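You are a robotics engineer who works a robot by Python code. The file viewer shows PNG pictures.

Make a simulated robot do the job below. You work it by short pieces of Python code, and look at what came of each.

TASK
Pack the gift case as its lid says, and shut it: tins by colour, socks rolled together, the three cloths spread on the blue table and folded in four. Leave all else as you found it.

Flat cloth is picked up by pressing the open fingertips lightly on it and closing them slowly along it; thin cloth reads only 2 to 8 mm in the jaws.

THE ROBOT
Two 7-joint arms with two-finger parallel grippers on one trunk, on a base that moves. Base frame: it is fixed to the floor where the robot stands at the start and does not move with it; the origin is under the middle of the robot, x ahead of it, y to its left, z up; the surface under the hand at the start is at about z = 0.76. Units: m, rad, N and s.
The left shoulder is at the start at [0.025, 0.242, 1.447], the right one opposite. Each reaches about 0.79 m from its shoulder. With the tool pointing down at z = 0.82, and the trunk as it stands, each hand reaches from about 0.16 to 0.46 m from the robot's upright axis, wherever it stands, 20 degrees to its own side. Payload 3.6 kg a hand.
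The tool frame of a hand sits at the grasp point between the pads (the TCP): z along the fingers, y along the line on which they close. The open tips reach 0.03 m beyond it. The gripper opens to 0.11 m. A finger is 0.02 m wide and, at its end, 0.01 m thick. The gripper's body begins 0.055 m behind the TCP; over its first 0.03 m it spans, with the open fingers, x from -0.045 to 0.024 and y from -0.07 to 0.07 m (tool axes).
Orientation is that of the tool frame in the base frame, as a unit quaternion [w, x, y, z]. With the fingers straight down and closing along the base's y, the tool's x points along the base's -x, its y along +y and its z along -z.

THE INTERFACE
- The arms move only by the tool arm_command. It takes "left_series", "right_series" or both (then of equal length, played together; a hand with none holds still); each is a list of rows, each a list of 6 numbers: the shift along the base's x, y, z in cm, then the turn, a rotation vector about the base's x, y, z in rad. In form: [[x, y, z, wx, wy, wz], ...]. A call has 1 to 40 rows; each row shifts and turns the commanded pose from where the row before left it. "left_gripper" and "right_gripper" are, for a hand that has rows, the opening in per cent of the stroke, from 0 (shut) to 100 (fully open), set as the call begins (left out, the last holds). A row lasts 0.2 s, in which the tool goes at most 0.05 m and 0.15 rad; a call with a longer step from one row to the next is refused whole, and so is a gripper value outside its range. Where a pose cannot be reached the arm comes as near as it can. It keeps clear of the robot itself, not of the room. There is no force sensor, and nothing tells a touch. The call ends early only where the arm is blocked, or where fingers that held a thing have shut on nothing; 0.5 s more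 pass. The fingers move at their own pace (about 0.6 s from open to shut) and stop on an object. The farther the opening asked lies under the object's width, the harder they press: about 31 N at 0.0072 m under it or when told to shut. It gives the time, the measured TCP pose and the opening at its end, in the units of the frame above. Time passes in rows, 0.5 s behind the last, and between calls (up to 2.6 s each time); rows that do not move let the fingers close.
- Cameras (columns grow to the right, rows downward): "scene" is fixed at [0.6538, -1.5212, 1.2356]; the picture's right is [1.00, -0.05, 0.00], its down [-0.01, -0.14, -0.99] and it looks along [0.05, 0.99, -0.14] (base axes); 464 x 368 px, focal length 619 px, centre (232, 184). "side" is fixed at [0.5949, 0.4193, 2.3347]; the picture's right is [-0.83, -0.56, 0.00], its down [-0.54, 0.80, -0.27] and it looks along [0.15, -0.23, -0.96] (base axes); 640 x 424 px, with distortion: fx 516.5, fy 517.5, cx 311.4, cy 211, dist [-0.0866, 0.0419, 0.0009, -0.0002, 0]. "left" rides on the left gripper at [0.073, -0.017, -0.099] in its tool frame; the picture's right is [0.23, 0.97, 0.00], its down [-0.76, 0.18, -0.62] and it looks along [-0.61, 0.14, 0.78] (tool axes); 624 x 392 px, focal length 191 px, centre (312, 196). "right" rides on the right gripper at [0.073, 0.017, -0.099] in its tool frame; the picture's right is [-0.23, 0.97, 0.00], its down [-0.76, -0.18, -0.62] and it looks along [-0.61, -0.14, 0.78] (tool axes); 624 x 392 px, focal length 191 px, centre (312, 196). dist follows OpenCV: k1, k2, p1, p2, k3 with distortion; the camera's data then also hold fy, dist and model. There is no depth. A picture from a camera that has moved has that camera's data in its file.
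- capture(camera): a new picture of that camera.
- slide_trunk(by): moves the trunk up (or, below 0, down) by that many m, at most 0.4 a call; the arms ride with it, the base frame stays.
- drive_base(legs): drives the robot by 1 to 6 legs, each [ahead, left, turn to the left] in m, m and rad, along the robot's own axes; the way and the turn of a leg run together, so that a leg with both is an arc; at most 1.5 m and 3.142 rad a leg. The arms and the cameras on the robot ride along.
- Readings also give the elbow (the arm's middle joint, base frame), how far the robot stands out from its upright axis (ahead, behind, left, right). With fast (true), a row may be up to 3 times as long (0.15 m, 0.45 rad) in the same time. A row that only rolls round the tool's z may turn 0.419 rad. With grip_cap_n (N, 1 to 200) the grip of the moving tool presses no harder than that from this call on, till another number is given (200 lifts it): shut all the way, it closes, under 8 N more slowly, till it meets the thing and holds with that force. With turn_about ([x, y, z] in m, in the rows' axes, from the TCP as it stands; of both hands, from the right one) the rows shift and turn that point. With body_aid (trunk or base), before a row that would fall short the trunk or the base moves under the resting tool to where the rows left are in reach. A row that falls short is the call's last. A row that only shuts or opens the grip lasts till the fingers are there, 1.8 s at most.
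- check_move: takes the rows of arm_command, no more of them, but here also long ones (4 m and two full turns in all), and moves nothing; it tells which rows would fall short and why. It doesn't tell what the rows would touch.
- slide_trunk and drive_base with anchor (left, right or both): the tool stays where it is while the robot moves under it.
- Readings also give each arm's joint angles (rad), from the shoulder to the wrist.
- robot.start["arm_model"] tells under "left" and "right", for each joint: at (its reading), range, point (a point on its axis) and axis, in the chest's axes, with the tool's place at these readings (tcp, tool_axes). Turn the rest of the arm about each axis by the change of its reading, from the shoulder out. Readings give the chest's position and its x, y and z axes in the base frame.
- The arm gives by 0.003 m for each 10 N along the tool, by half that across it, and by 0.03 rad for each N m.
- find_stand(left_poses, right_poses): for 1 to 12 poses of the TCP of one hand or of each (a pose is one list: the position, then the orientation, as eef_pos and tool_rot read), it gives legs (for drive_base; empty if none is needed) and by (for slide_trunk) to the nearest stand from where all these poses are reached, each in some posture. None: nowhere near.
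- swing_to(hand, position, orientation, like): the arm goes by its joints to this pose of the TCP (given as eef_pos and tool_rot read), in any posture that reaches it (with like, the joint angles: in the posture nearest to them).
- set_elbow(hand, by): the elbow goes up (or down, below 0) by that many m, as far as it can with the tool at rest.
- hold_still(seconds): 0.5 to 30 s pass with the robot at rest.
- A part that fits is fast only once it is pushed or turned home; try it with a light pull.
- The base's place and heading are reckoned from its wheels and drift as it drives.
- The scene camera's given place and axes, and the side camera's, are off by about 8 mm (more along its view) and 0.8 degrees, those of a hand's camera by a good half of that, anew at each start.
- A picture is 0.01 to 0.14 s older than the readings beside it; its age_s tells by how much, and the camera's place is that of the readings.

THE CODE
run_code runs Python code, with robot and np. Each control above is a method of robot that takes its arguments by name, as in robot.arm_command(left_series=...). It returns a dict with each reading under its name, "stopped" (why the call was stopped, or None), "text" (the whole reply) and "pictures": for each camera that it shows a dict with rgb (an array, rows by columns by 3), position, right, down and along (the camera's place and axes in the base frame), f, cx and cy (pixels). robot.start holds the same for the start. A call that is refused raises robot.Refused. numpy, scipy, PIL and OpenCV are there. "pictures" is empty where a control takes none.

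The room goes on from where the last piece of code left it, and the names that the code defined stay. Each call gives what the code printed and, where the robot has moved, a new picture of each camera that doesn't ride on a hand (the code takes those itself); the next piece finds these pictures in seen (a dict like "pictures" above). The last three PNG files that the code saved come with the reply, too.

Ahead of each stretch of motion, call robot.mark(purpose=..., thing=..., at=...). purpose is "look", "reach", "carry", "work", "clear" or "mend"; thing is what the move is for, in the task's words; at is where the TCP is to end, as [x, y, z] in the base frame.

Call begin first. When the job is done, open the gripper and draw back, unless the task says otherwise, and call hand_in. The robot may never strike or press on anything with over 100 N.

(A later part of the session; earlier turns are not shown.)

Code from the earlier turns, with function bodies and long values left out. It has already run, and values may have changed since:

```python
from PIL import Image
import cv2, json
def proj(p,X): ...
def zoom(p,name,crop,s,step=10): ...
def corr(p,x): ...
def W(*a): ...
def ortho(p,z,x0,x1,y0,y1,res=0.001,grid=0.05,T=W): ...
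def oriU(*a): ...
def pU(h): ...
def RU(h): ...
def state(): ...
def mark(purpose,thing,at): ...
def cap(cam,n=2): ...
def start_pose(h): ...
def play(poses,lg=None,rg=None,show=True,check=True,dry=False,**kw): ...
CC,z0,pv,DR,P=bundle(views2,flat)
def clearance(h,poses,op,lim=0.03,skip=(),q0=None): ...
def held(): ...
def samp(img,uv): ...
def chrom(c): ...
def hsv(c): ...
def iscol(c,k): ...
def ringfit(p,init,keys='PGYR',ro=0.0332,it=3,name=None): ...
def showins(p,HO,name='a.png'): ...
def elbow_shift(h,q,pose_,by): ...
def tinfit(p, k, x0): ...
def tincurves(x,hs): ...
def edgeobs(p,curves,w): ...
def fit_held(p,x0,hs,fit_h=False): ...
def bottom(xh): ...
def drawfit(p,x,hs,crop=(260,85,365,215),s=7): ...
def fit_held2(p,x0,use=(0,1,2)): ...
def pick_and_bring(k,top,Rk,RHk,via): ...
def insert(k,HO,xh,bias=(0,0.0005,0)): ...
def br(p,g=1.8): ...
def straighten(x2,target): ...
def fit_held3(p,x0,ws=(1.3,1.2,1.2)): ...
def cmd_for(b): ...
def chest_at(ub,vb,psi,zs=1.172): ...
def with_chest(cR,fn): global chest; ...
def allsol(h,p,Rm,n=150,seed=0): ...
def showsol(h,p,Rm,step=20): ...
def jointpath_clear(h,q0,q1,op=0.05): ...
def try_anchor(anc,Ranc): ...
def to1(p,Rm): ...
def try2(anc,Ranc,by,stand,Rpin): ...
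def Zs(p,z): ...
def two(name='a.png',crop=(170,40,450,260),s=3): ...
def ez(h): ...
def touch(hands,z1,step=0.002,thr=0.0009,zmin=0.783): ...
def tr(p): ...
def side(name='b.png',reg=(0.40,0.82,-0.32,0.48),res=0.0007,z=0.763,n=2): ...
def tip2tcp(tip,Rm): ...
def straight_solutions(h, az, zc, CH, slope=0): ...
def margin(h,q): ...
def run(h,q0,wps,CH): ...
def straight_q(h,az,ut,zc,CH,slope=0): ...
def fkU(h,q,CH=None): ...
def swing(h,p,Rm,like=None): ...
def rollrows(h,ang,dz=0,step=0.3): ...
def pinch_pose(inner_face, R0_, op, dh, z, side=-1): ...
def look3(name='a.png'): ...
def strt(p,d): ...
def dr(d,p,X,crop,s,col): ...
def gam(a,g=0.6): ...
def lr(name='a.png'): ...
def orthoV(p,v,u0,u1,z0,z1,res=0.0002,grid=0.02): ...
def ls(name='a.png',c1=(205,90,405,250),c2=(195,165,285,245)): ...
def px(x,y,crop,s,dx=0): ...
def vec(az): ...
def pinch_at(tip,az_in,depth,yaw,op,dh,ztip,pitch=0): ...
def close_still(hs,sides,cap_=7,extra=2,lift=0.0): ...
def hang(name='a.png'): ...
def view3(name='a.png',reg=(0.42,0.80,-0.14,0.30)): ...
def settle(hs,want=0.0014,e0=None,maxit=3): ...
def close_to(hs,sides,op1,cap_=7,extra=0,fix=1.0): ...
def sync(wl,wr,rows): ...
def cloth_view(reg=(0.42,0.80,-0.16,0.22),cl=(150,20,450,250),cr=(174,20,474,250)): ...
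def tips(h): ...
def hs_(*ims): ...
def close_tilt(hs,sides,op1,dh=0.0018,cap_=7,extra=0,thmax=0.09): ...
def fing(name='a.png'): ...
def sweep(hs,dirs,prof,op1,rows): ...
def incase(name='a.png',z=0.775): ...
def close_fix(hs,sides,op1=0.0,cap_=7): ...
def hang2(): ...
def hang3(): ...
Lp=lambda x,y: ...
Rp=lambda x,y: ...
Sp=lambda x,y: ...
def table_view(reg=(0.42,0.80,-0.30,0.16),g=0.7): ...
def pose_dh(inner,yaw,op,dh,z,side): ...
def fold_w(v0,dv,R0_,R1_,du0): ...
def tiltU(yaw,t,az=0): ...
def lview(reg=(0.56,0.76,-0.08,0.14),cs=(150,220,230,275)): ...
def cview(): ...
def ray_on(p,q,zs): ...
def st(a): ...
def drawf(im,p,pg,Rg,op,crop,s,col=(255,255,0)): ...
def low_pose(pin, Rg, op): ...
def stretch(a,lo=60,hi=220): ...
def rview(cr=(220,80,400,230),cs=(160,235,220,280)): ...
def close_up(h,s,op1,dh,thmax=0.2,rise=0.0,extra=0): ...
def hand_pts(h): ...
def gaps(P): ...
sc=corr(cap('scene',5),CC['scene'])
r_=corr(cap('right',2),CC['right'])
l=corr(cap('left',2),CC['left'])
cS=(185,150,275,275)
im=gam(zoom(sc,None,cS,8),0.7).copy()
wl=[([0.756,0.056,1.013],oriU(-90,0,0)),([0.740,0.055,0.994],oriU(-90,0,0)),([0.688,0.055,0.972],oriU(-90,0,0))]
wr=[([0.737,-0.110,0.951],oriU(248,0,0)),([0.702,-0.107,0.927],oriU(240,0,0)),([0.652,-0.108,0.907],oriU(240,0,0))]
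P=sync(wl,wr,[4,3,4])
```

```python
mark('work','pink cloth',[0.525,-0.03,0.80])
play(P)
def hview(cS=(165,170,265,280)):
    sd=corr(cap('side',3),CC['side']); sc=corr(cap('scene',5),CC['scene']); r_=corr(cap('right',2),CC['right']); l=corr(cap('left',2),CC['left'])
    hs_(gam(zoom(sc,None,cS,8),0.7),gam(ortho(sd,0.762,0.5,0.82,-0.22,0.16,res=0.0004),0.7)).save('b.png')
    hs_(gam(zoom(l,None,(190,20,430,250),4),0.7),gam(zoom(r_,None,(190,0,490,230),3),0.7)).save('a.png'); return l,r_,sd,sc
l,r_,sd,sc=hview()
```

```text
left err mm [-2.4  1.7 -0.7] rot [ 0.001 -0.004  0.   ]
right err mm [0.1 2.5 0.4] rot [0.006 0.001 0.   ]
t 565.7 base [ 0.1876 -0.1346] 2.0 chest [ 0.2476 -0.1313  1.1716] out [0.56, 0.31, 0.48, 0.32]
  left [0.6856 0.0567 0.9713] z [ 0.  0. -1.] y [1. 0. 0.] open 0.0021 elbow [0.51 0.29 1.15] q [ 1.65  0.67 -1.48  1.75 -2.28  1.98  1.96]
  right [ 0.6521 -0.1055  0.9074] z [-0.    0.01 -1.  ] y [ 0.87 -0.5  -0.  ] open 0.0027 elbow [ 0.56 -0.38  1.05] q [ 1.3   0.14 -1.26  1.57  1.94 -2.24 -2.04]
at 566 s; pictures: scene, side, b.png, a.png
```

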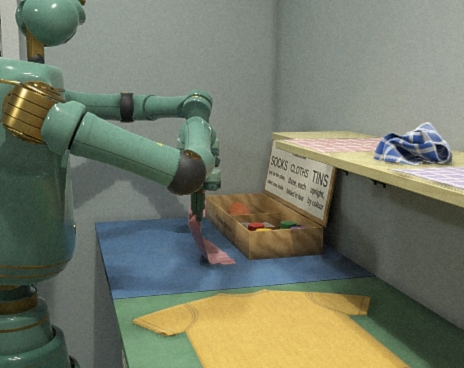

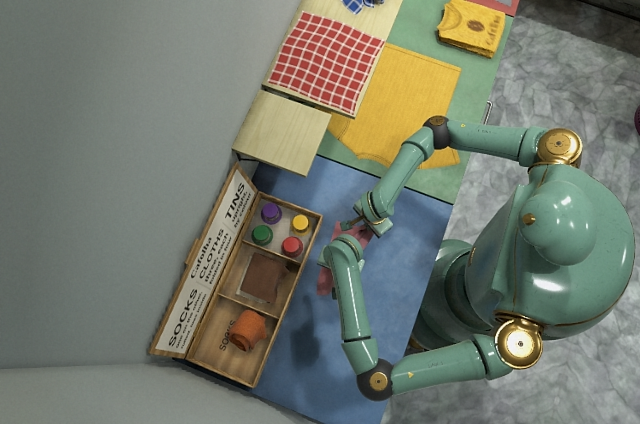

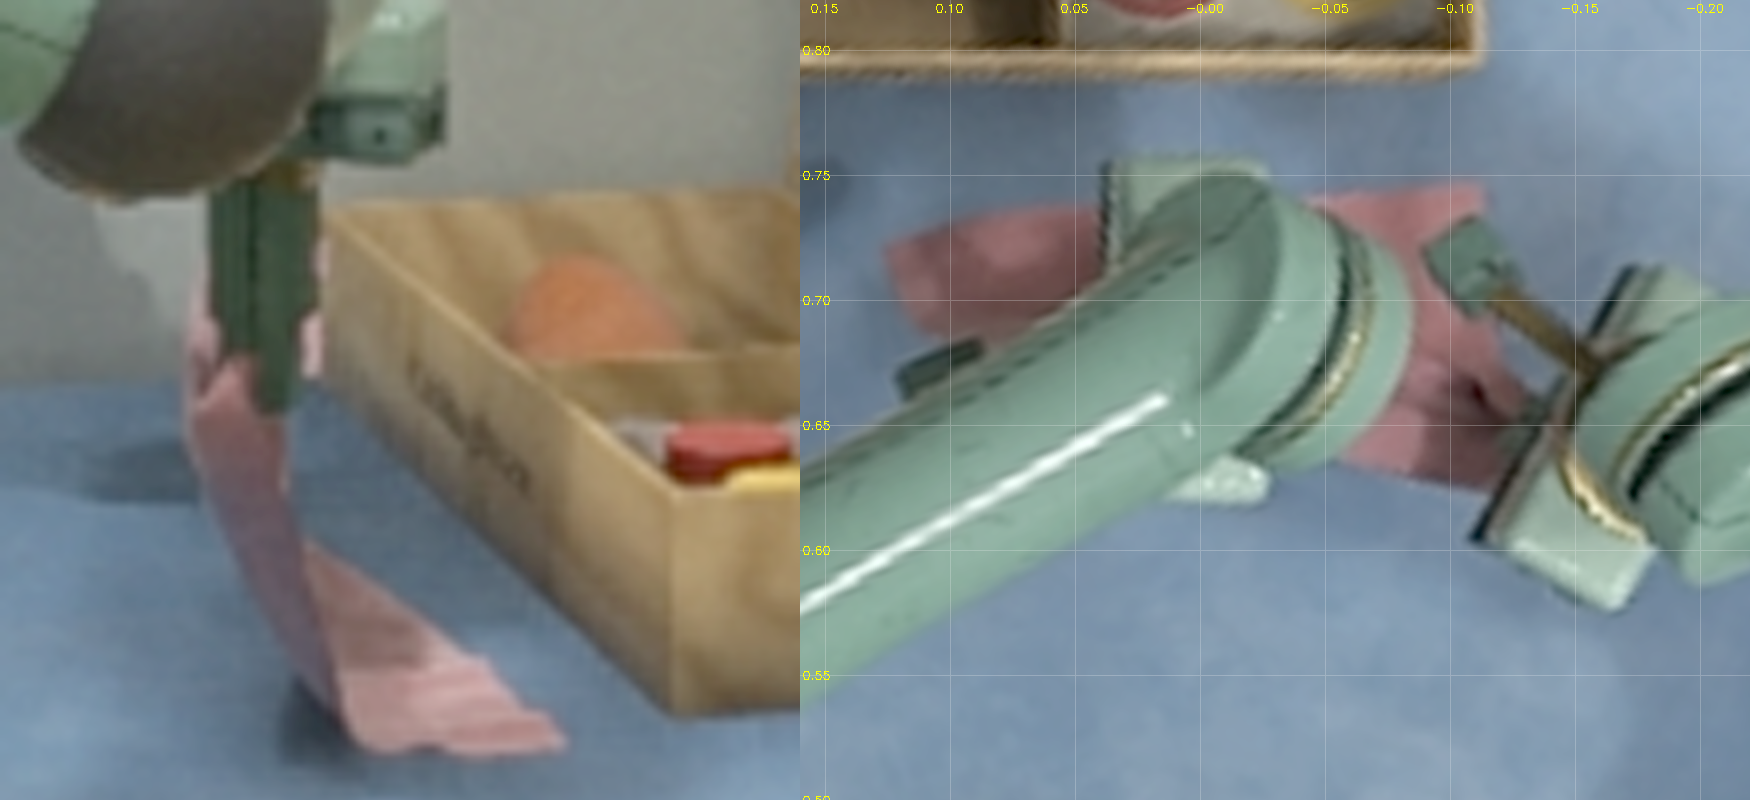

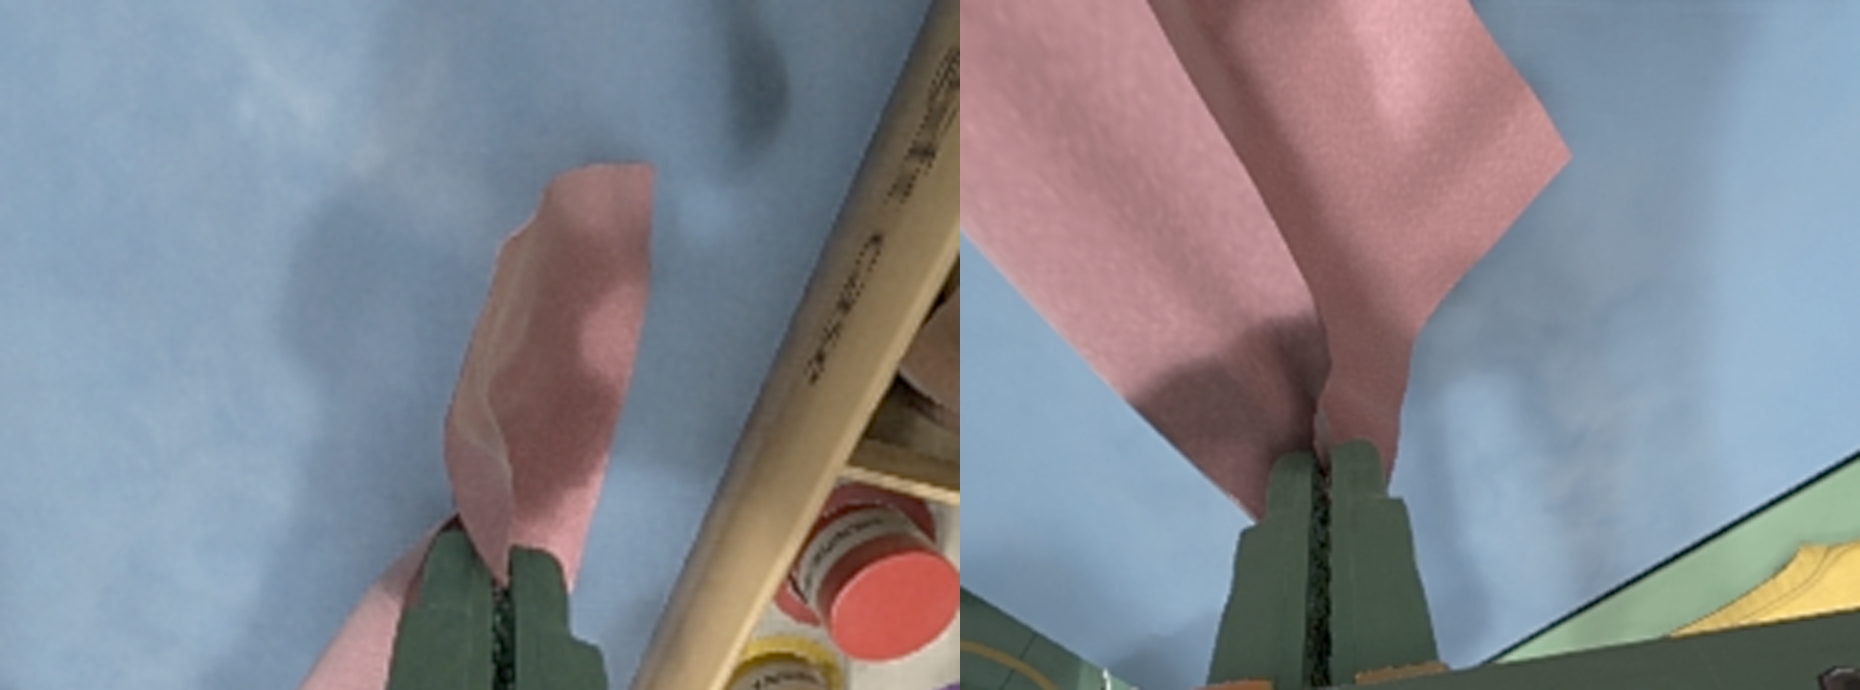

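```python
wl=[([0.615,0.068,0.885],oriU(-100,0,0)),([0.552,0.077,0.82],oriU(-125,0,0)),([0.522,0.079,0.802],oriU(-142,0,0))]
wr=[([0.60,-0.106,0.862],oriU(258,0,0)),([0.548,-0.101,0.816],oriU(282,0,0)),([0.522,-0.099,0.802],oriU(297,0,0))]
P=sync(wl,wr,[5,5,3]); print(gaps(P))
print([round(float(np.linalg.norm(a[0]-b[0])),3) for a,b in zip(P['left'],P['right'])])
play(P,dry=True)
for h in P: c=clearance(h,P[h],0.002)
```

```text
[0.031, 0.03, 0.029, 0.029, 0.029, 0.028, 0.029, 0.028, 0.029, 0.03, 0.031, 0.032, 0.034]
[0.177, 0.176, 0.176, 0.176, 0.176, 0.176, 0.177, 0.177, 0.177, 0.178, 0.178, 0.178, 0.178]
CHECK 13 rows: every row is in reach
left 13 rows; ik err 0.0 end q [ 1.34  0.9  -1.8   2.22 -2.57  1.57  1.59] elbow [0.45 0.34 1.08] {('table', 'hand'): (0.013, 12)}
right 13 rows; ik err 0.0 end q [ 0.94  0.16 -1.38  1.85  1.62 -2.24 -2.82] elbow [ 0.5  -0.38  0.95] {('table', 'hand'): (0.013, 12)}
at 566 s; pictures: scene, side
```

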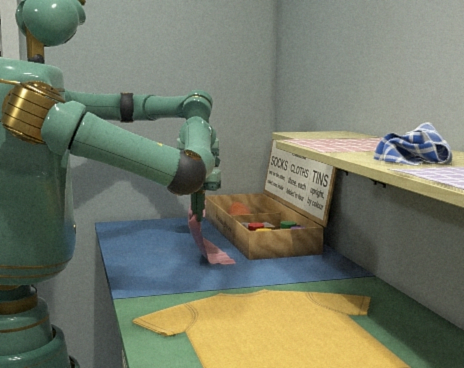

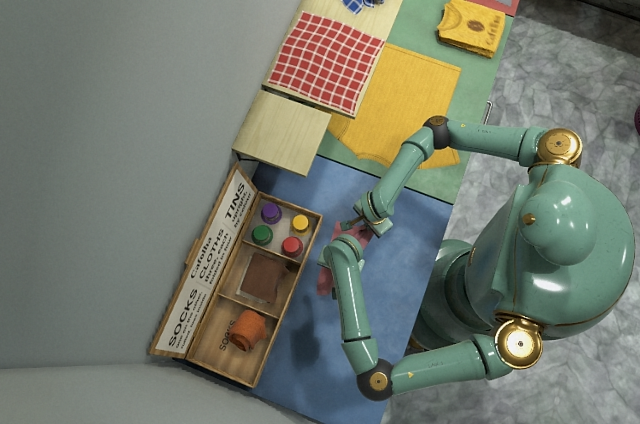

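```python
play(P)
l,r_,sd=cloth_view(reg=(0.42,0.80,-0.20,0.18))
```

```text
left err mm [-3.5  1.8  0.1] rot [-0.004  0.001 -0.   ]
right err mm [-0.2  3.1  1. ] rot [ 0.003  0.008 -0.002]
t 568.9 base [ 0.1876 -0.1346] 2.0 chest [ 0.2476 -0.1313  1.171 ] out [0.41, 0.31, 0.54, 0.32]
  left [0.5185 0.0808 0.8021] z [-0. -0. -1.] y [ 0.62 -0.79  0.  ] open 0.0021 elbow [0.44 0.35 1.08] q [ 1.34  0.92 -1.8   2.24 -2.57  1.56  1.59]
  right [ 0.5218 -0.0959  0.803 ] z [-0.01  0.   -1.  ] y [ 0.89  0.45 -0.01] open 0.0027 elbow [ 0.5  -0.38  0.95] q [ 0.93  0.14 -1.37  1.84  1.62 -2.26 -2.81]
at 569 s; pictures: scene, side, b.png, a.png
```

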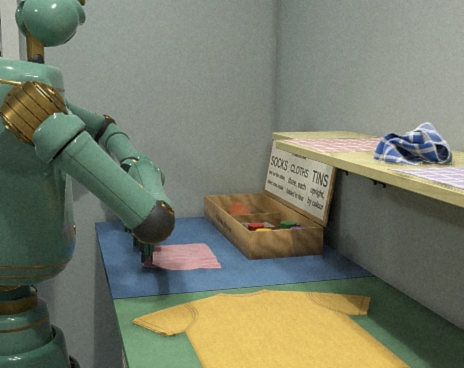

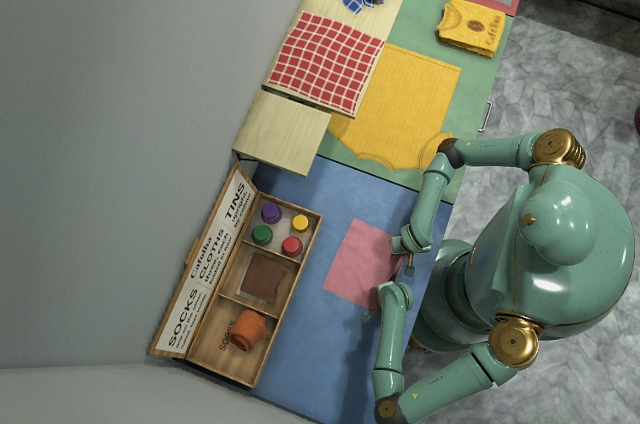

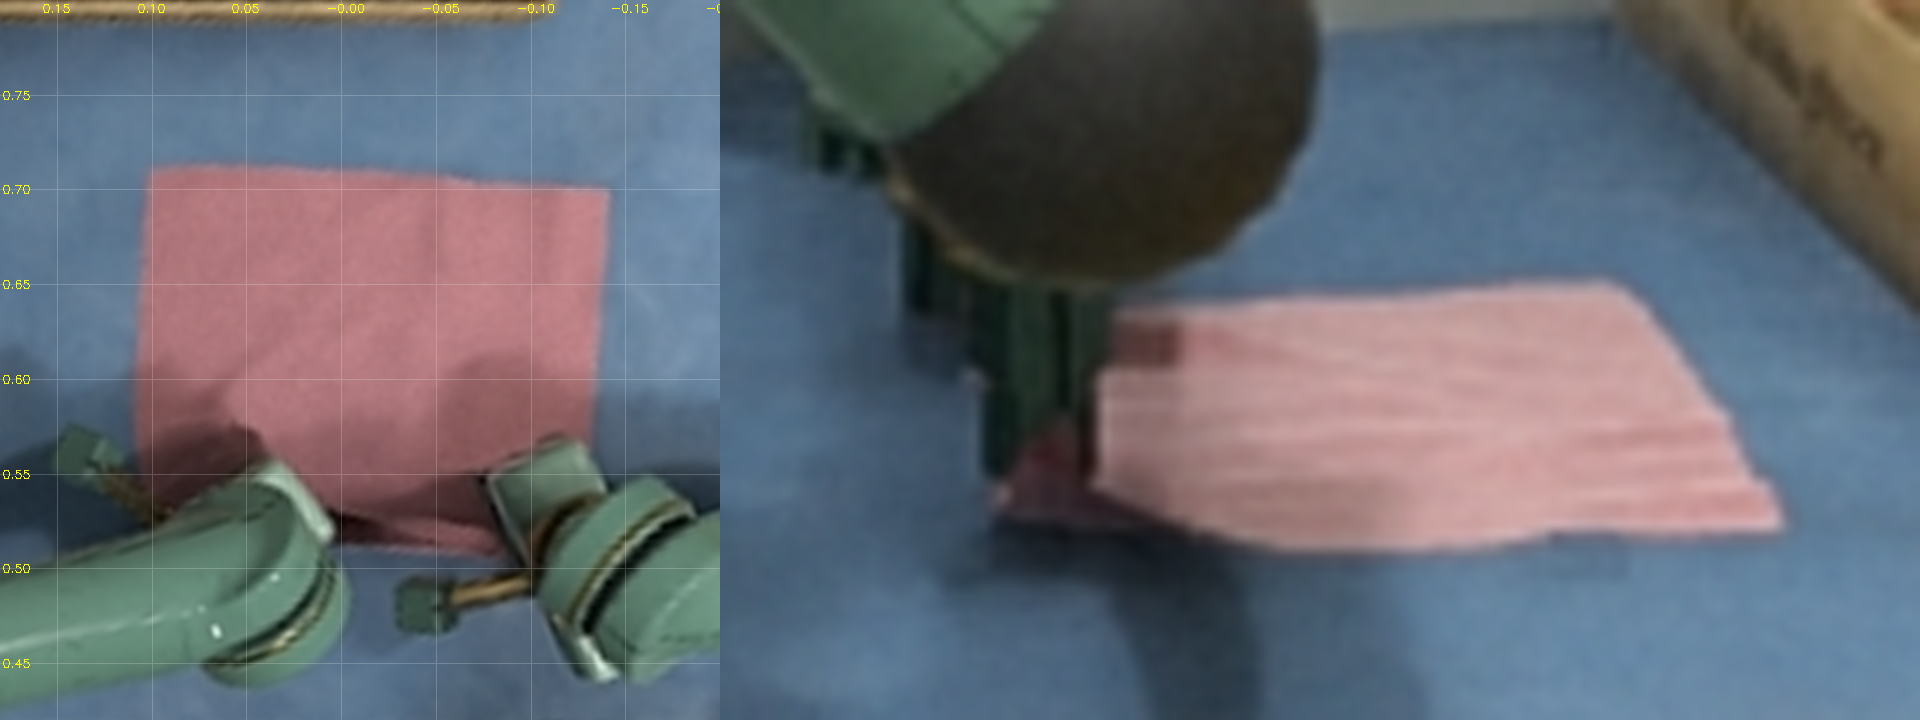

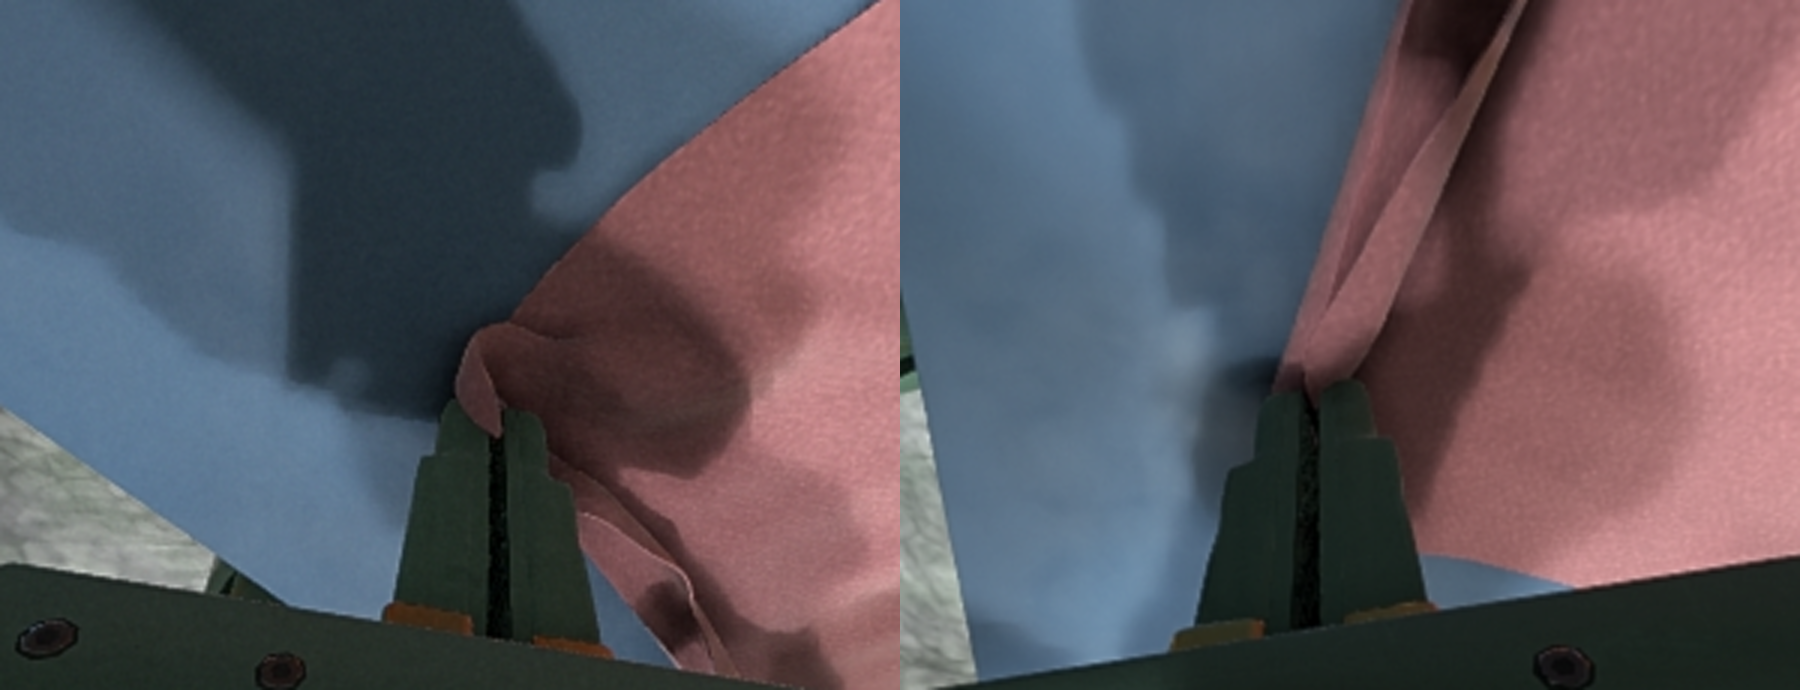

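```python
mark('clear','pink cloth',[0.49,-0.01,0.80])
P={}
for h in('left','right'):
    p,Rm=start_pose(h); y=Rm[:,1].copy(); y[2]=0
    P[h]=[(p-y*a+np.array([-b,0,dz]),Rm) for a,b,dz in [(0.010,0,-0.002),(0.021,0,-0.003),(0.023,0.004,-0.003),(0.024,0.012,-0.002),(0.025,0.020,0.0)]]
print(gaps(P))
play(P,lg=0.046,rg=0.046,grip_cap_n=20)
l,r_,sd=cloth_view(reg=(0.42,0.80,-0.20,0.18))
```

```text
[0.044, 0.056, 0.058, 0.059, 0.06]
left err mm [-2.9  1.5  0.1] rot [-0.002 -0.    -0.   ]
right err mm [-0.4  2.5  0.8] rot [ 0.005  0.006 -0.002]
t 570.3 base [ 0.1876 -0.1346] 2.0 chest [ 0.2476 -0.1313  1.171 ] out [0.38, 0.31, 0.56, 0.33]
  left [0.4837 0.1002 0.8021] z [ 0. -0. -1.] y [ 0.62 -0.79  0.  ] open 0.0462 elbow [0.42 0.37 1.08] q [ 1.31  1.02 -1.84  2.35 -2.65  1.56  1.62]
  right [ 0.4793 -0.1078  0.8028] z [-0.01  0.   -1.  ] y [ 0.89  0.45 -0.  ] open 0.0465 elbow [ 0.49 -0.39  0.94] q [ 0.92  0.18 -1.45  1.99  1.63 -2.28 -2.67]
at 570 s; pictures: scene, side, b.png, a.png
```

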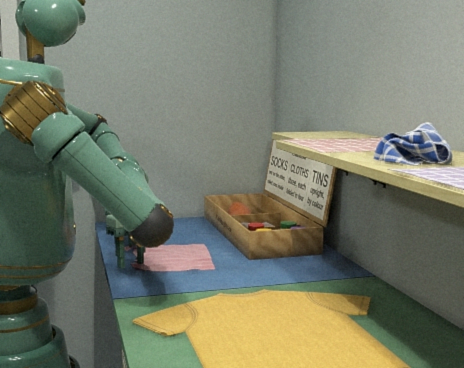

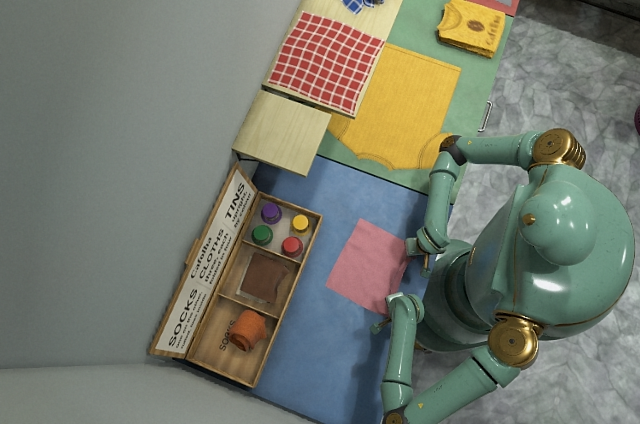

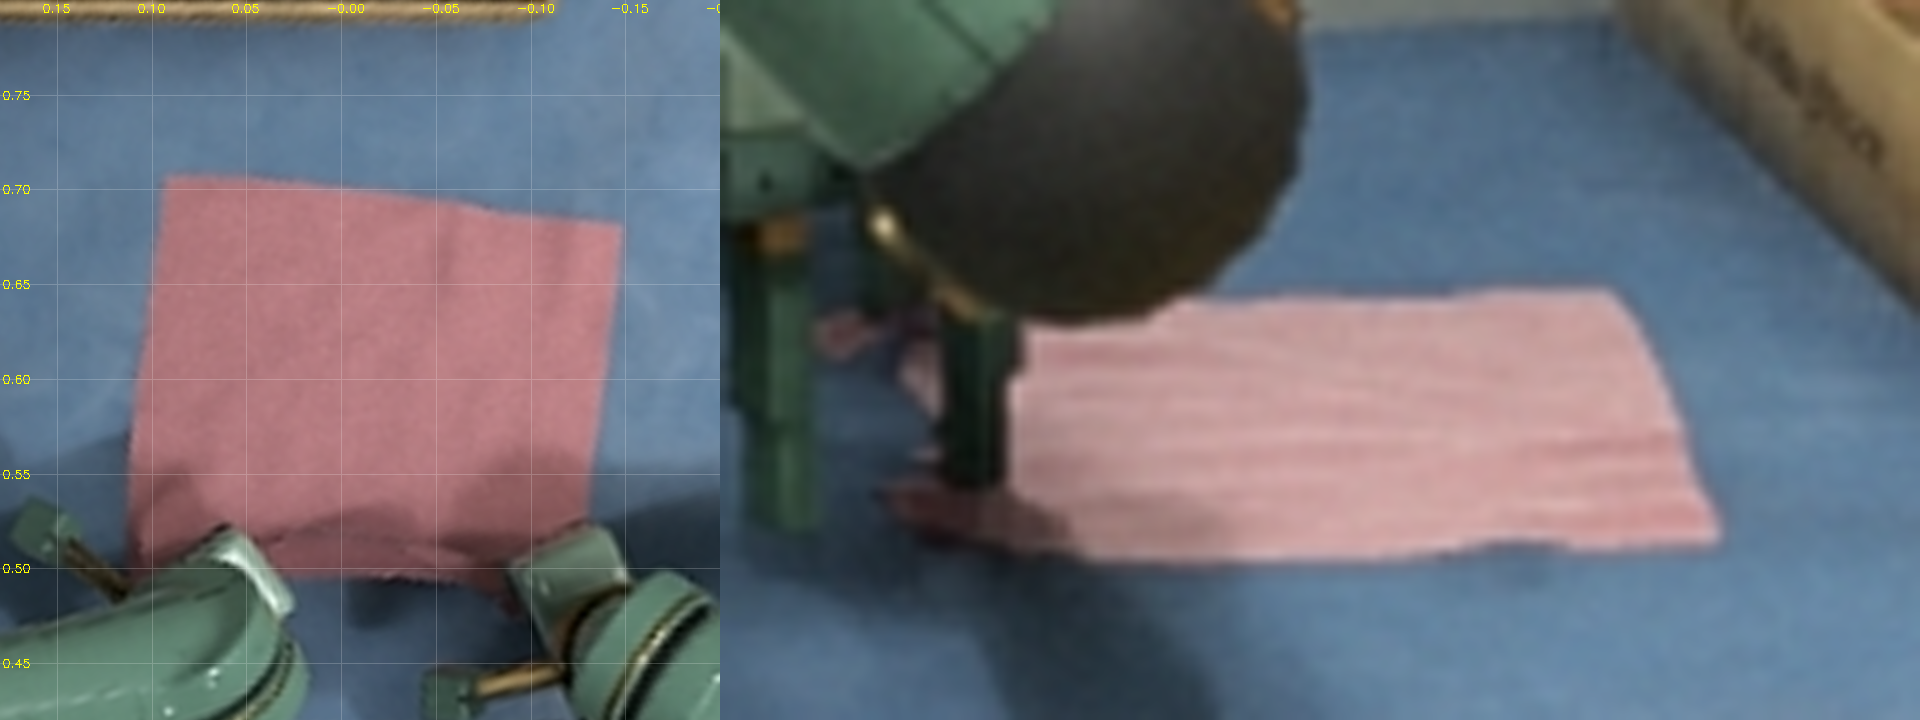

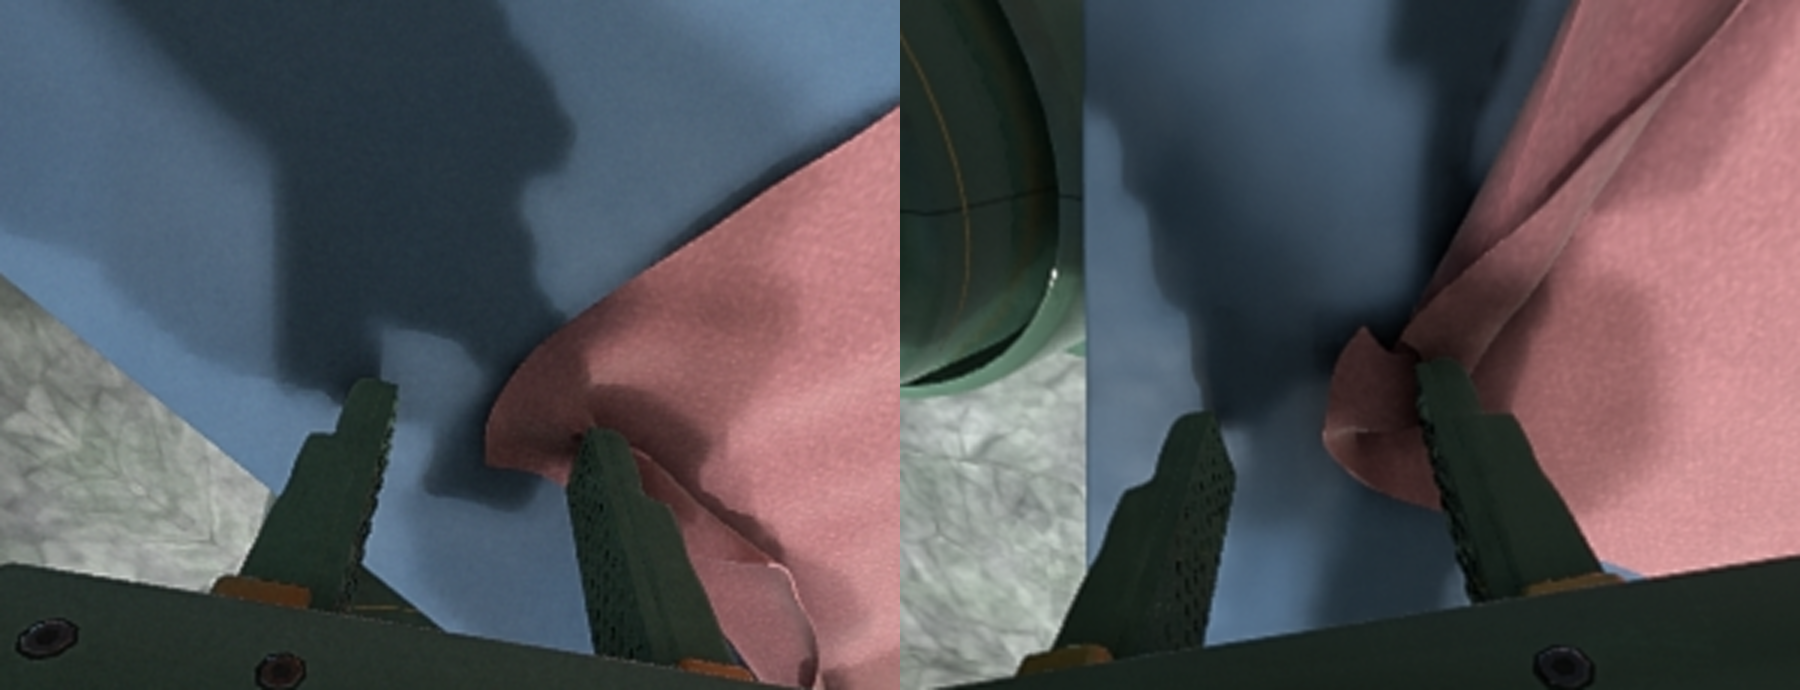

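```python
r_=corr(cap('right',4),CC['right']); l=corr(cap('left',4),CC['left']); sd=corr(cap('side',8),CC['side'])
Image.fromarray(gam(zoom(r_,None,(250,0,624,220),4),0.7)).save('a.png')
hs_(stretch(ortho(r_,0.765,0.44,0.58,-0.14,0.13,res=0.0003),30,190),stretch(ortho(sd,0.765,0.44,0.58,-0.14,0.13,res=0.0003),30,190)).save('b.png')
Image.fromarray(gam(zoom(l,None,(290,120,500,280),6),0.7)).save('c.png')
```

```text
at 570 s; pictures: a.png, b.png, c.png
```

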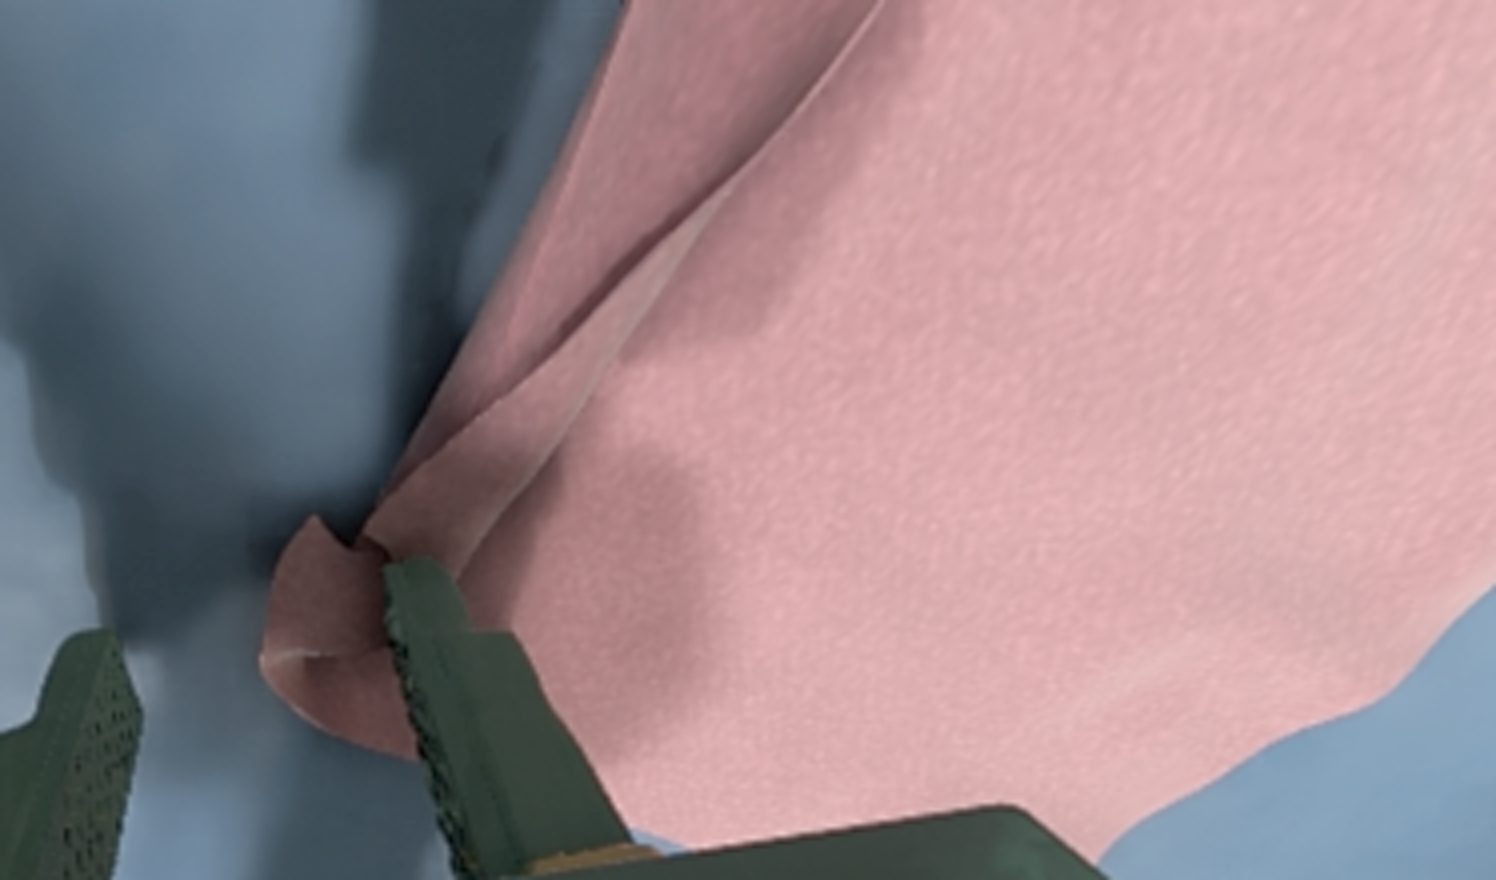

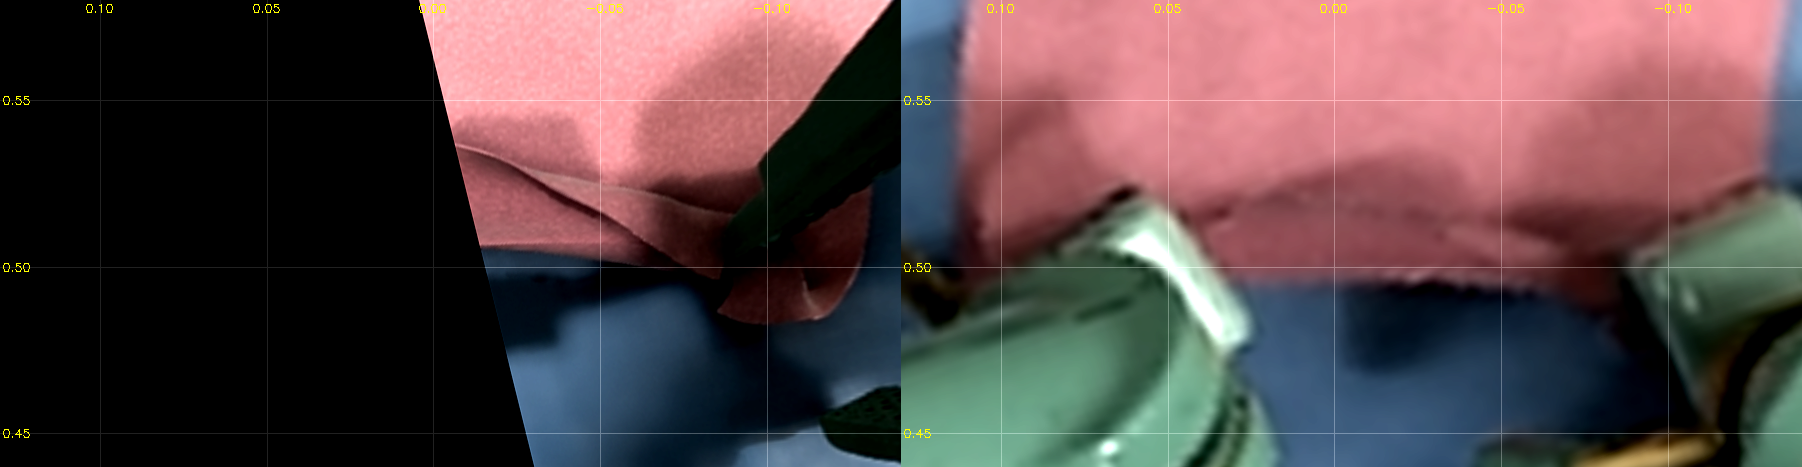

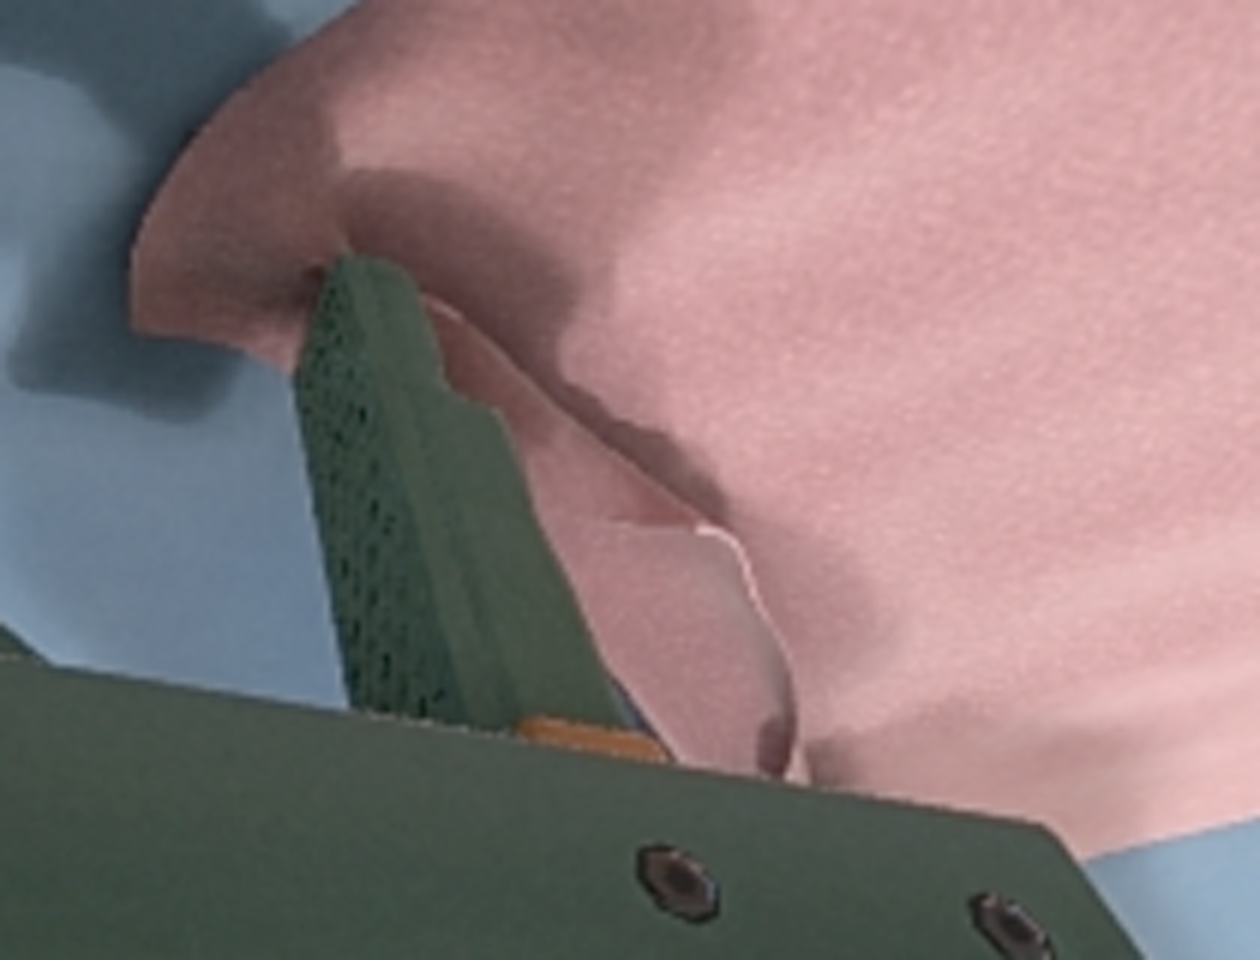

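```python
mark('mend','pink cloth',[0.55,-0.015,0.79])
pS,RS_=pose_dh(np.array([0.560,-0.017]),-94,0.014,-0.0014,0.7605,1); print(pS,RS_[:,1])
pl_,Rl_=start_pose('left'); pr_,Rr_=start_pose('right')
wl=[(pl_+[0,0,0.022],oriU(-138,0,0)),([0.52,0.05,0.84],oriU(-115,0,0)),(pS+[0,0.002,0.035],RS_)]
wr=[(pr_+[0,-0.005,0.022],oriU(295,0,0)),([0.487,-0.16,0.838],oriU(280,0,0)),([0.493,-0.205,0.835],oriU(266,0,0))]
P=sync(wl,wr,[2,4,5]); print(gaps(P))
play(P,lg=0.014,rg=0.044)
l,r_,sd=cloth_view(reg=(0.42,0.80,-0.20,0.18),cl=(150,0,450,230),cr=(174,0,474,230))
Image.fromarray(stretch(ortho(l,0.765,0.44,0.60,-0.14,0.13,res=0.0003),30,190)).save('c.png')
```

```text
[ 0.556  -0.0167  0.791 ] [ 0.9926 -0.0694 -0.1   ]
[0.062, 0.065, 0.063, 0.061, 0.059, 0.06, 0.058, 0.057, 0.055, 0.052, 0.05]
left err mm [-2.9  1.5  0.4] rot [ 0.003  0.    -0.003]
right err mm [-0.3  3.2  0.8] rot [ 0.011  0.006 -0.005]
t 573.0 base [ 0.1876 -0.1346] 2.0 chest [ 0.2473 -0.1313  1.1716] out [0.44, 0.31, 0.44, 0.43]
  left [ 0.5531 -0.0132  0.8264] z [-0.1   0.01 -0.99] y [ 0.99 -0.07 -0.1 ] open 0.0138 elbow [0.5  0.26 1.05] q [ 1.28  0.57 -1.58  2.01 -2.52  1.86  2.32]
  right [ 0.4927 -0.2018  0.8358] z [-0.01  0.01 -1.  ] y [ 1.   -0.07 -0.01] open 0.0435 elbow [ 0.5  -0.49  0.98] q [ 1.    0.5  -1.41  2.26  1.74 -2.23 -2.18]
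at 573 s; pictures: scene, side, b.png, a.png, c.png
```

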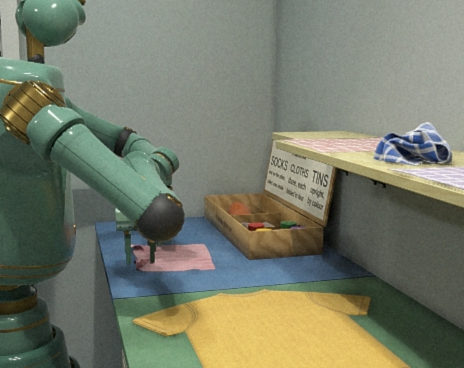

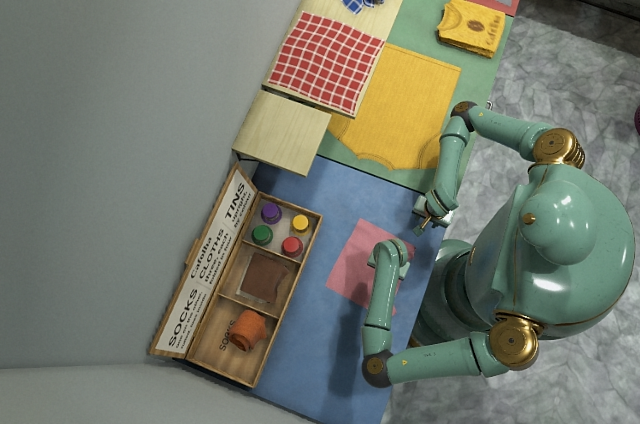

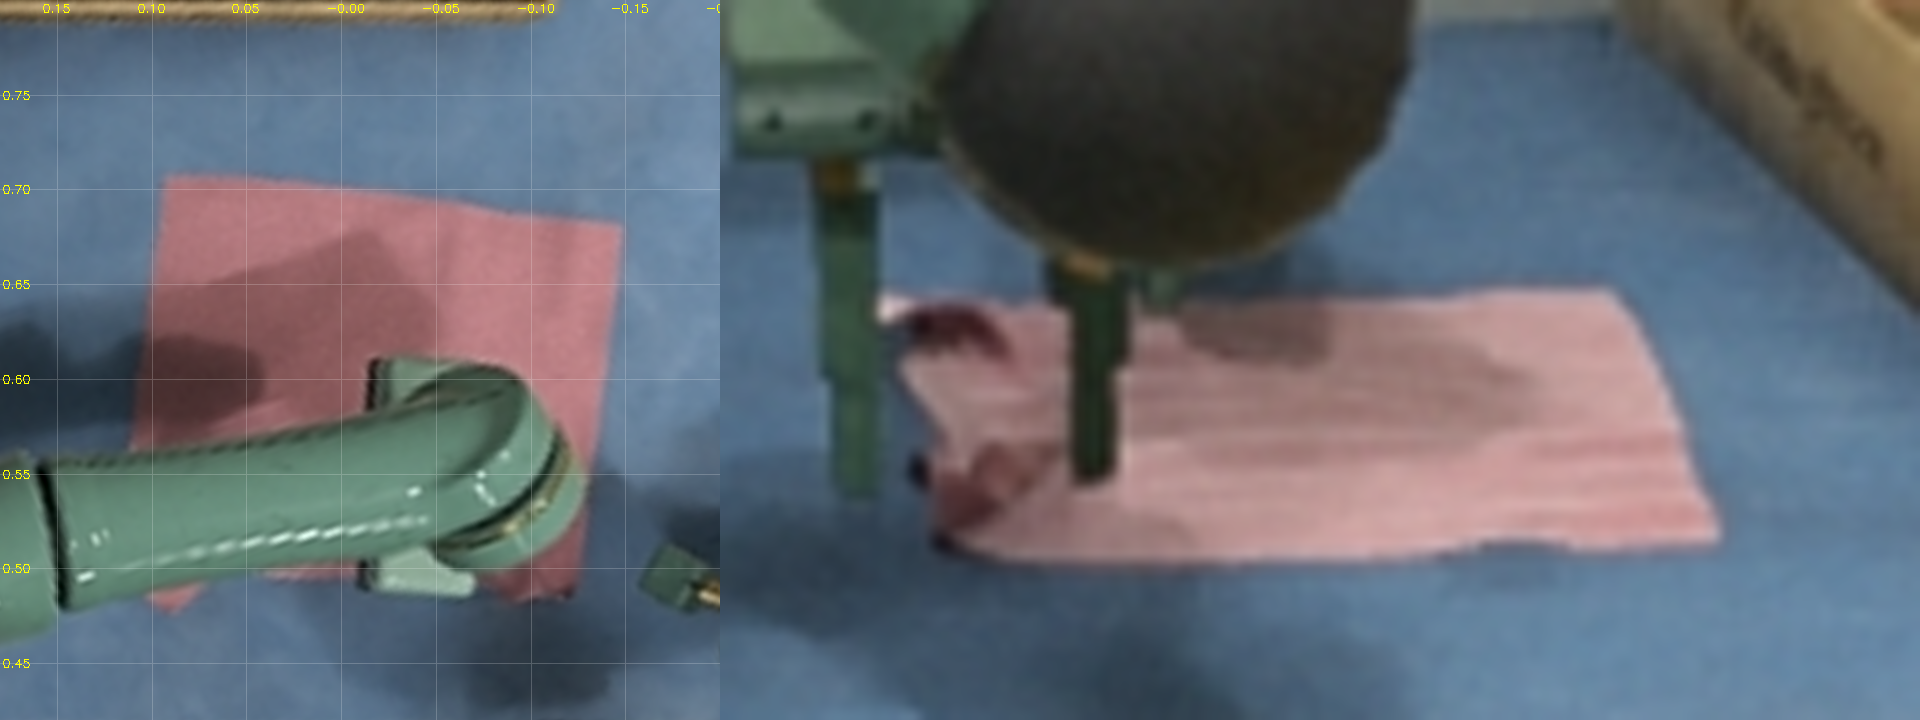

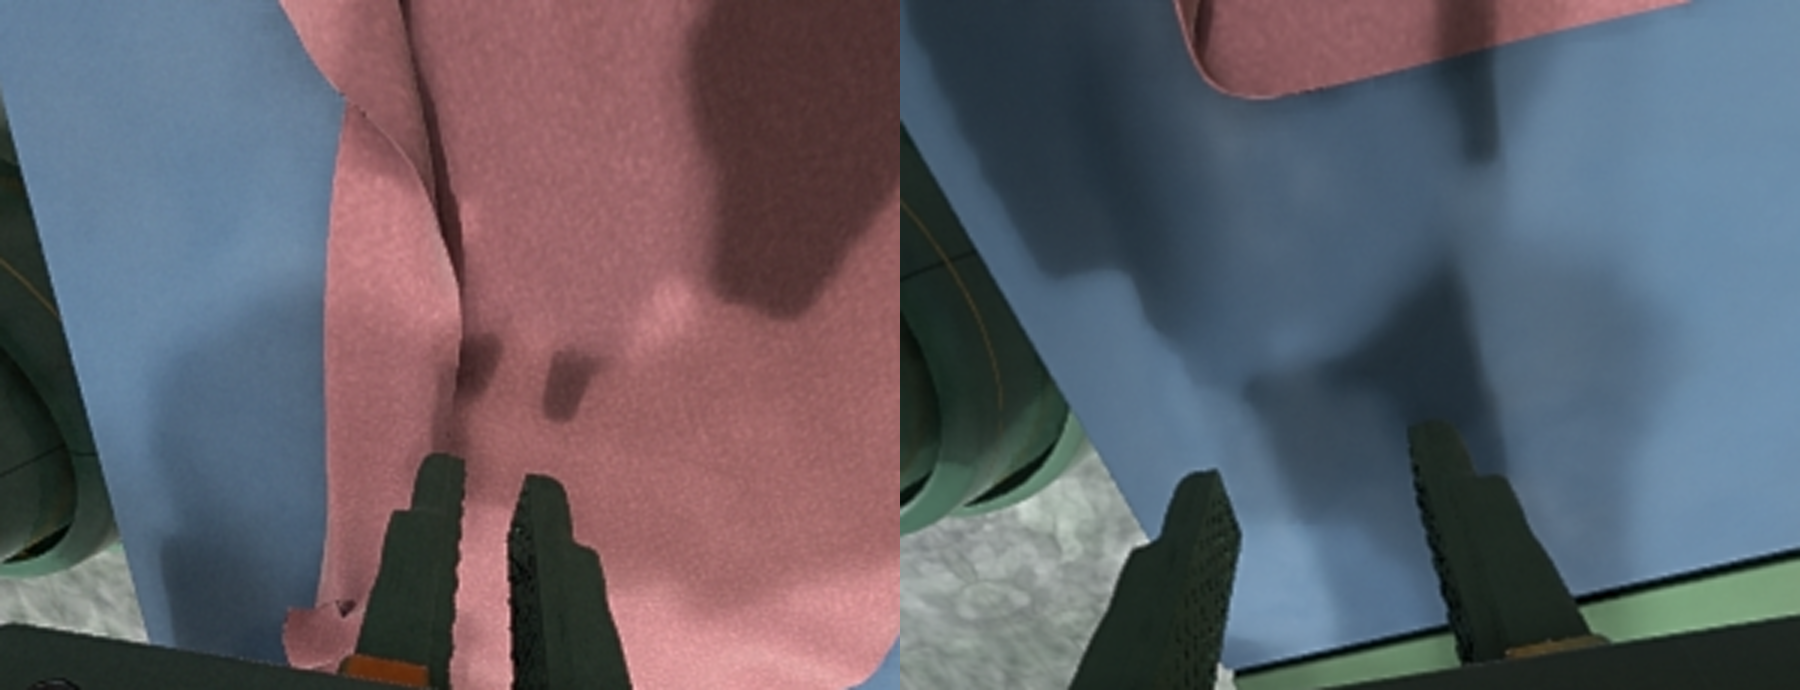

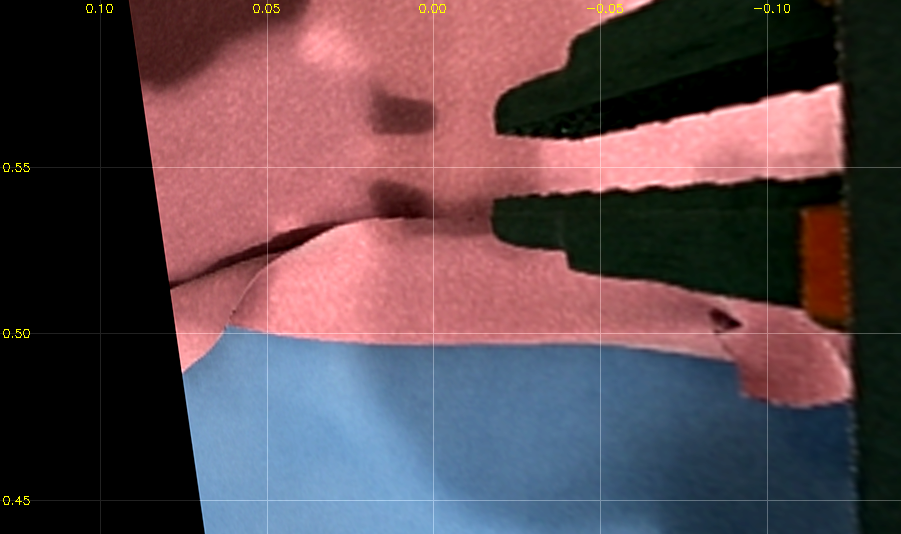

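```python
print(state())
```

```text
t 573.0 base [ 0.1876 -0.1346] 2.0 chest [ 0.2473 -0.1313  1.1716] out [0.44, 0.31, 0.44, 0.43]
  left [ 0.5531 -0.0132  0.8264] z [-0.1   0.01 -0.99] y [ 0.99 -0.07 -0.1 ] open 0.0138 elbow [0.5  0.26 1.05] q [ 1.28  0.57 -1.58  2.01 -2.52  1.86  2.32]
  right [ 0.4927 -0.2018  0.8358] z [-0.01  0.01 -1.  ] y [ 1.   -0.07 -0.01] open 0.0435 elbow [ 0.5  -0.49  0.98] q [ 1.    0.5  -1.41  2.26  1.74 -2.23 -2.18]
None
at 573 s; pictures: none, as the robot has not moved
```

```python
l,sc,sd=lview(reg=(0.44,0.74,-0.18,0.14),cs=(140,225,230,285))
r_=corr(cap('right',3),CC['right'])
hs_(gam(zoom(r_,None,(200,30,500,230),3),0.7),gam(ortho(r_,0.764,0.44,0.74,-0.18,0.14,res=0.0005),0.7)).save('a.png')
print(pS,RS_)
```

```text
[ 0.556  -0.0167  0.791 ] [[ 0.0698  0.9926 -0.0998]
 [ 0.9976 -0.0694  0.007 ]
 [ 0.     -0.1    -0.995 ]]
at 573 s; pictures: c.png, a.png
```

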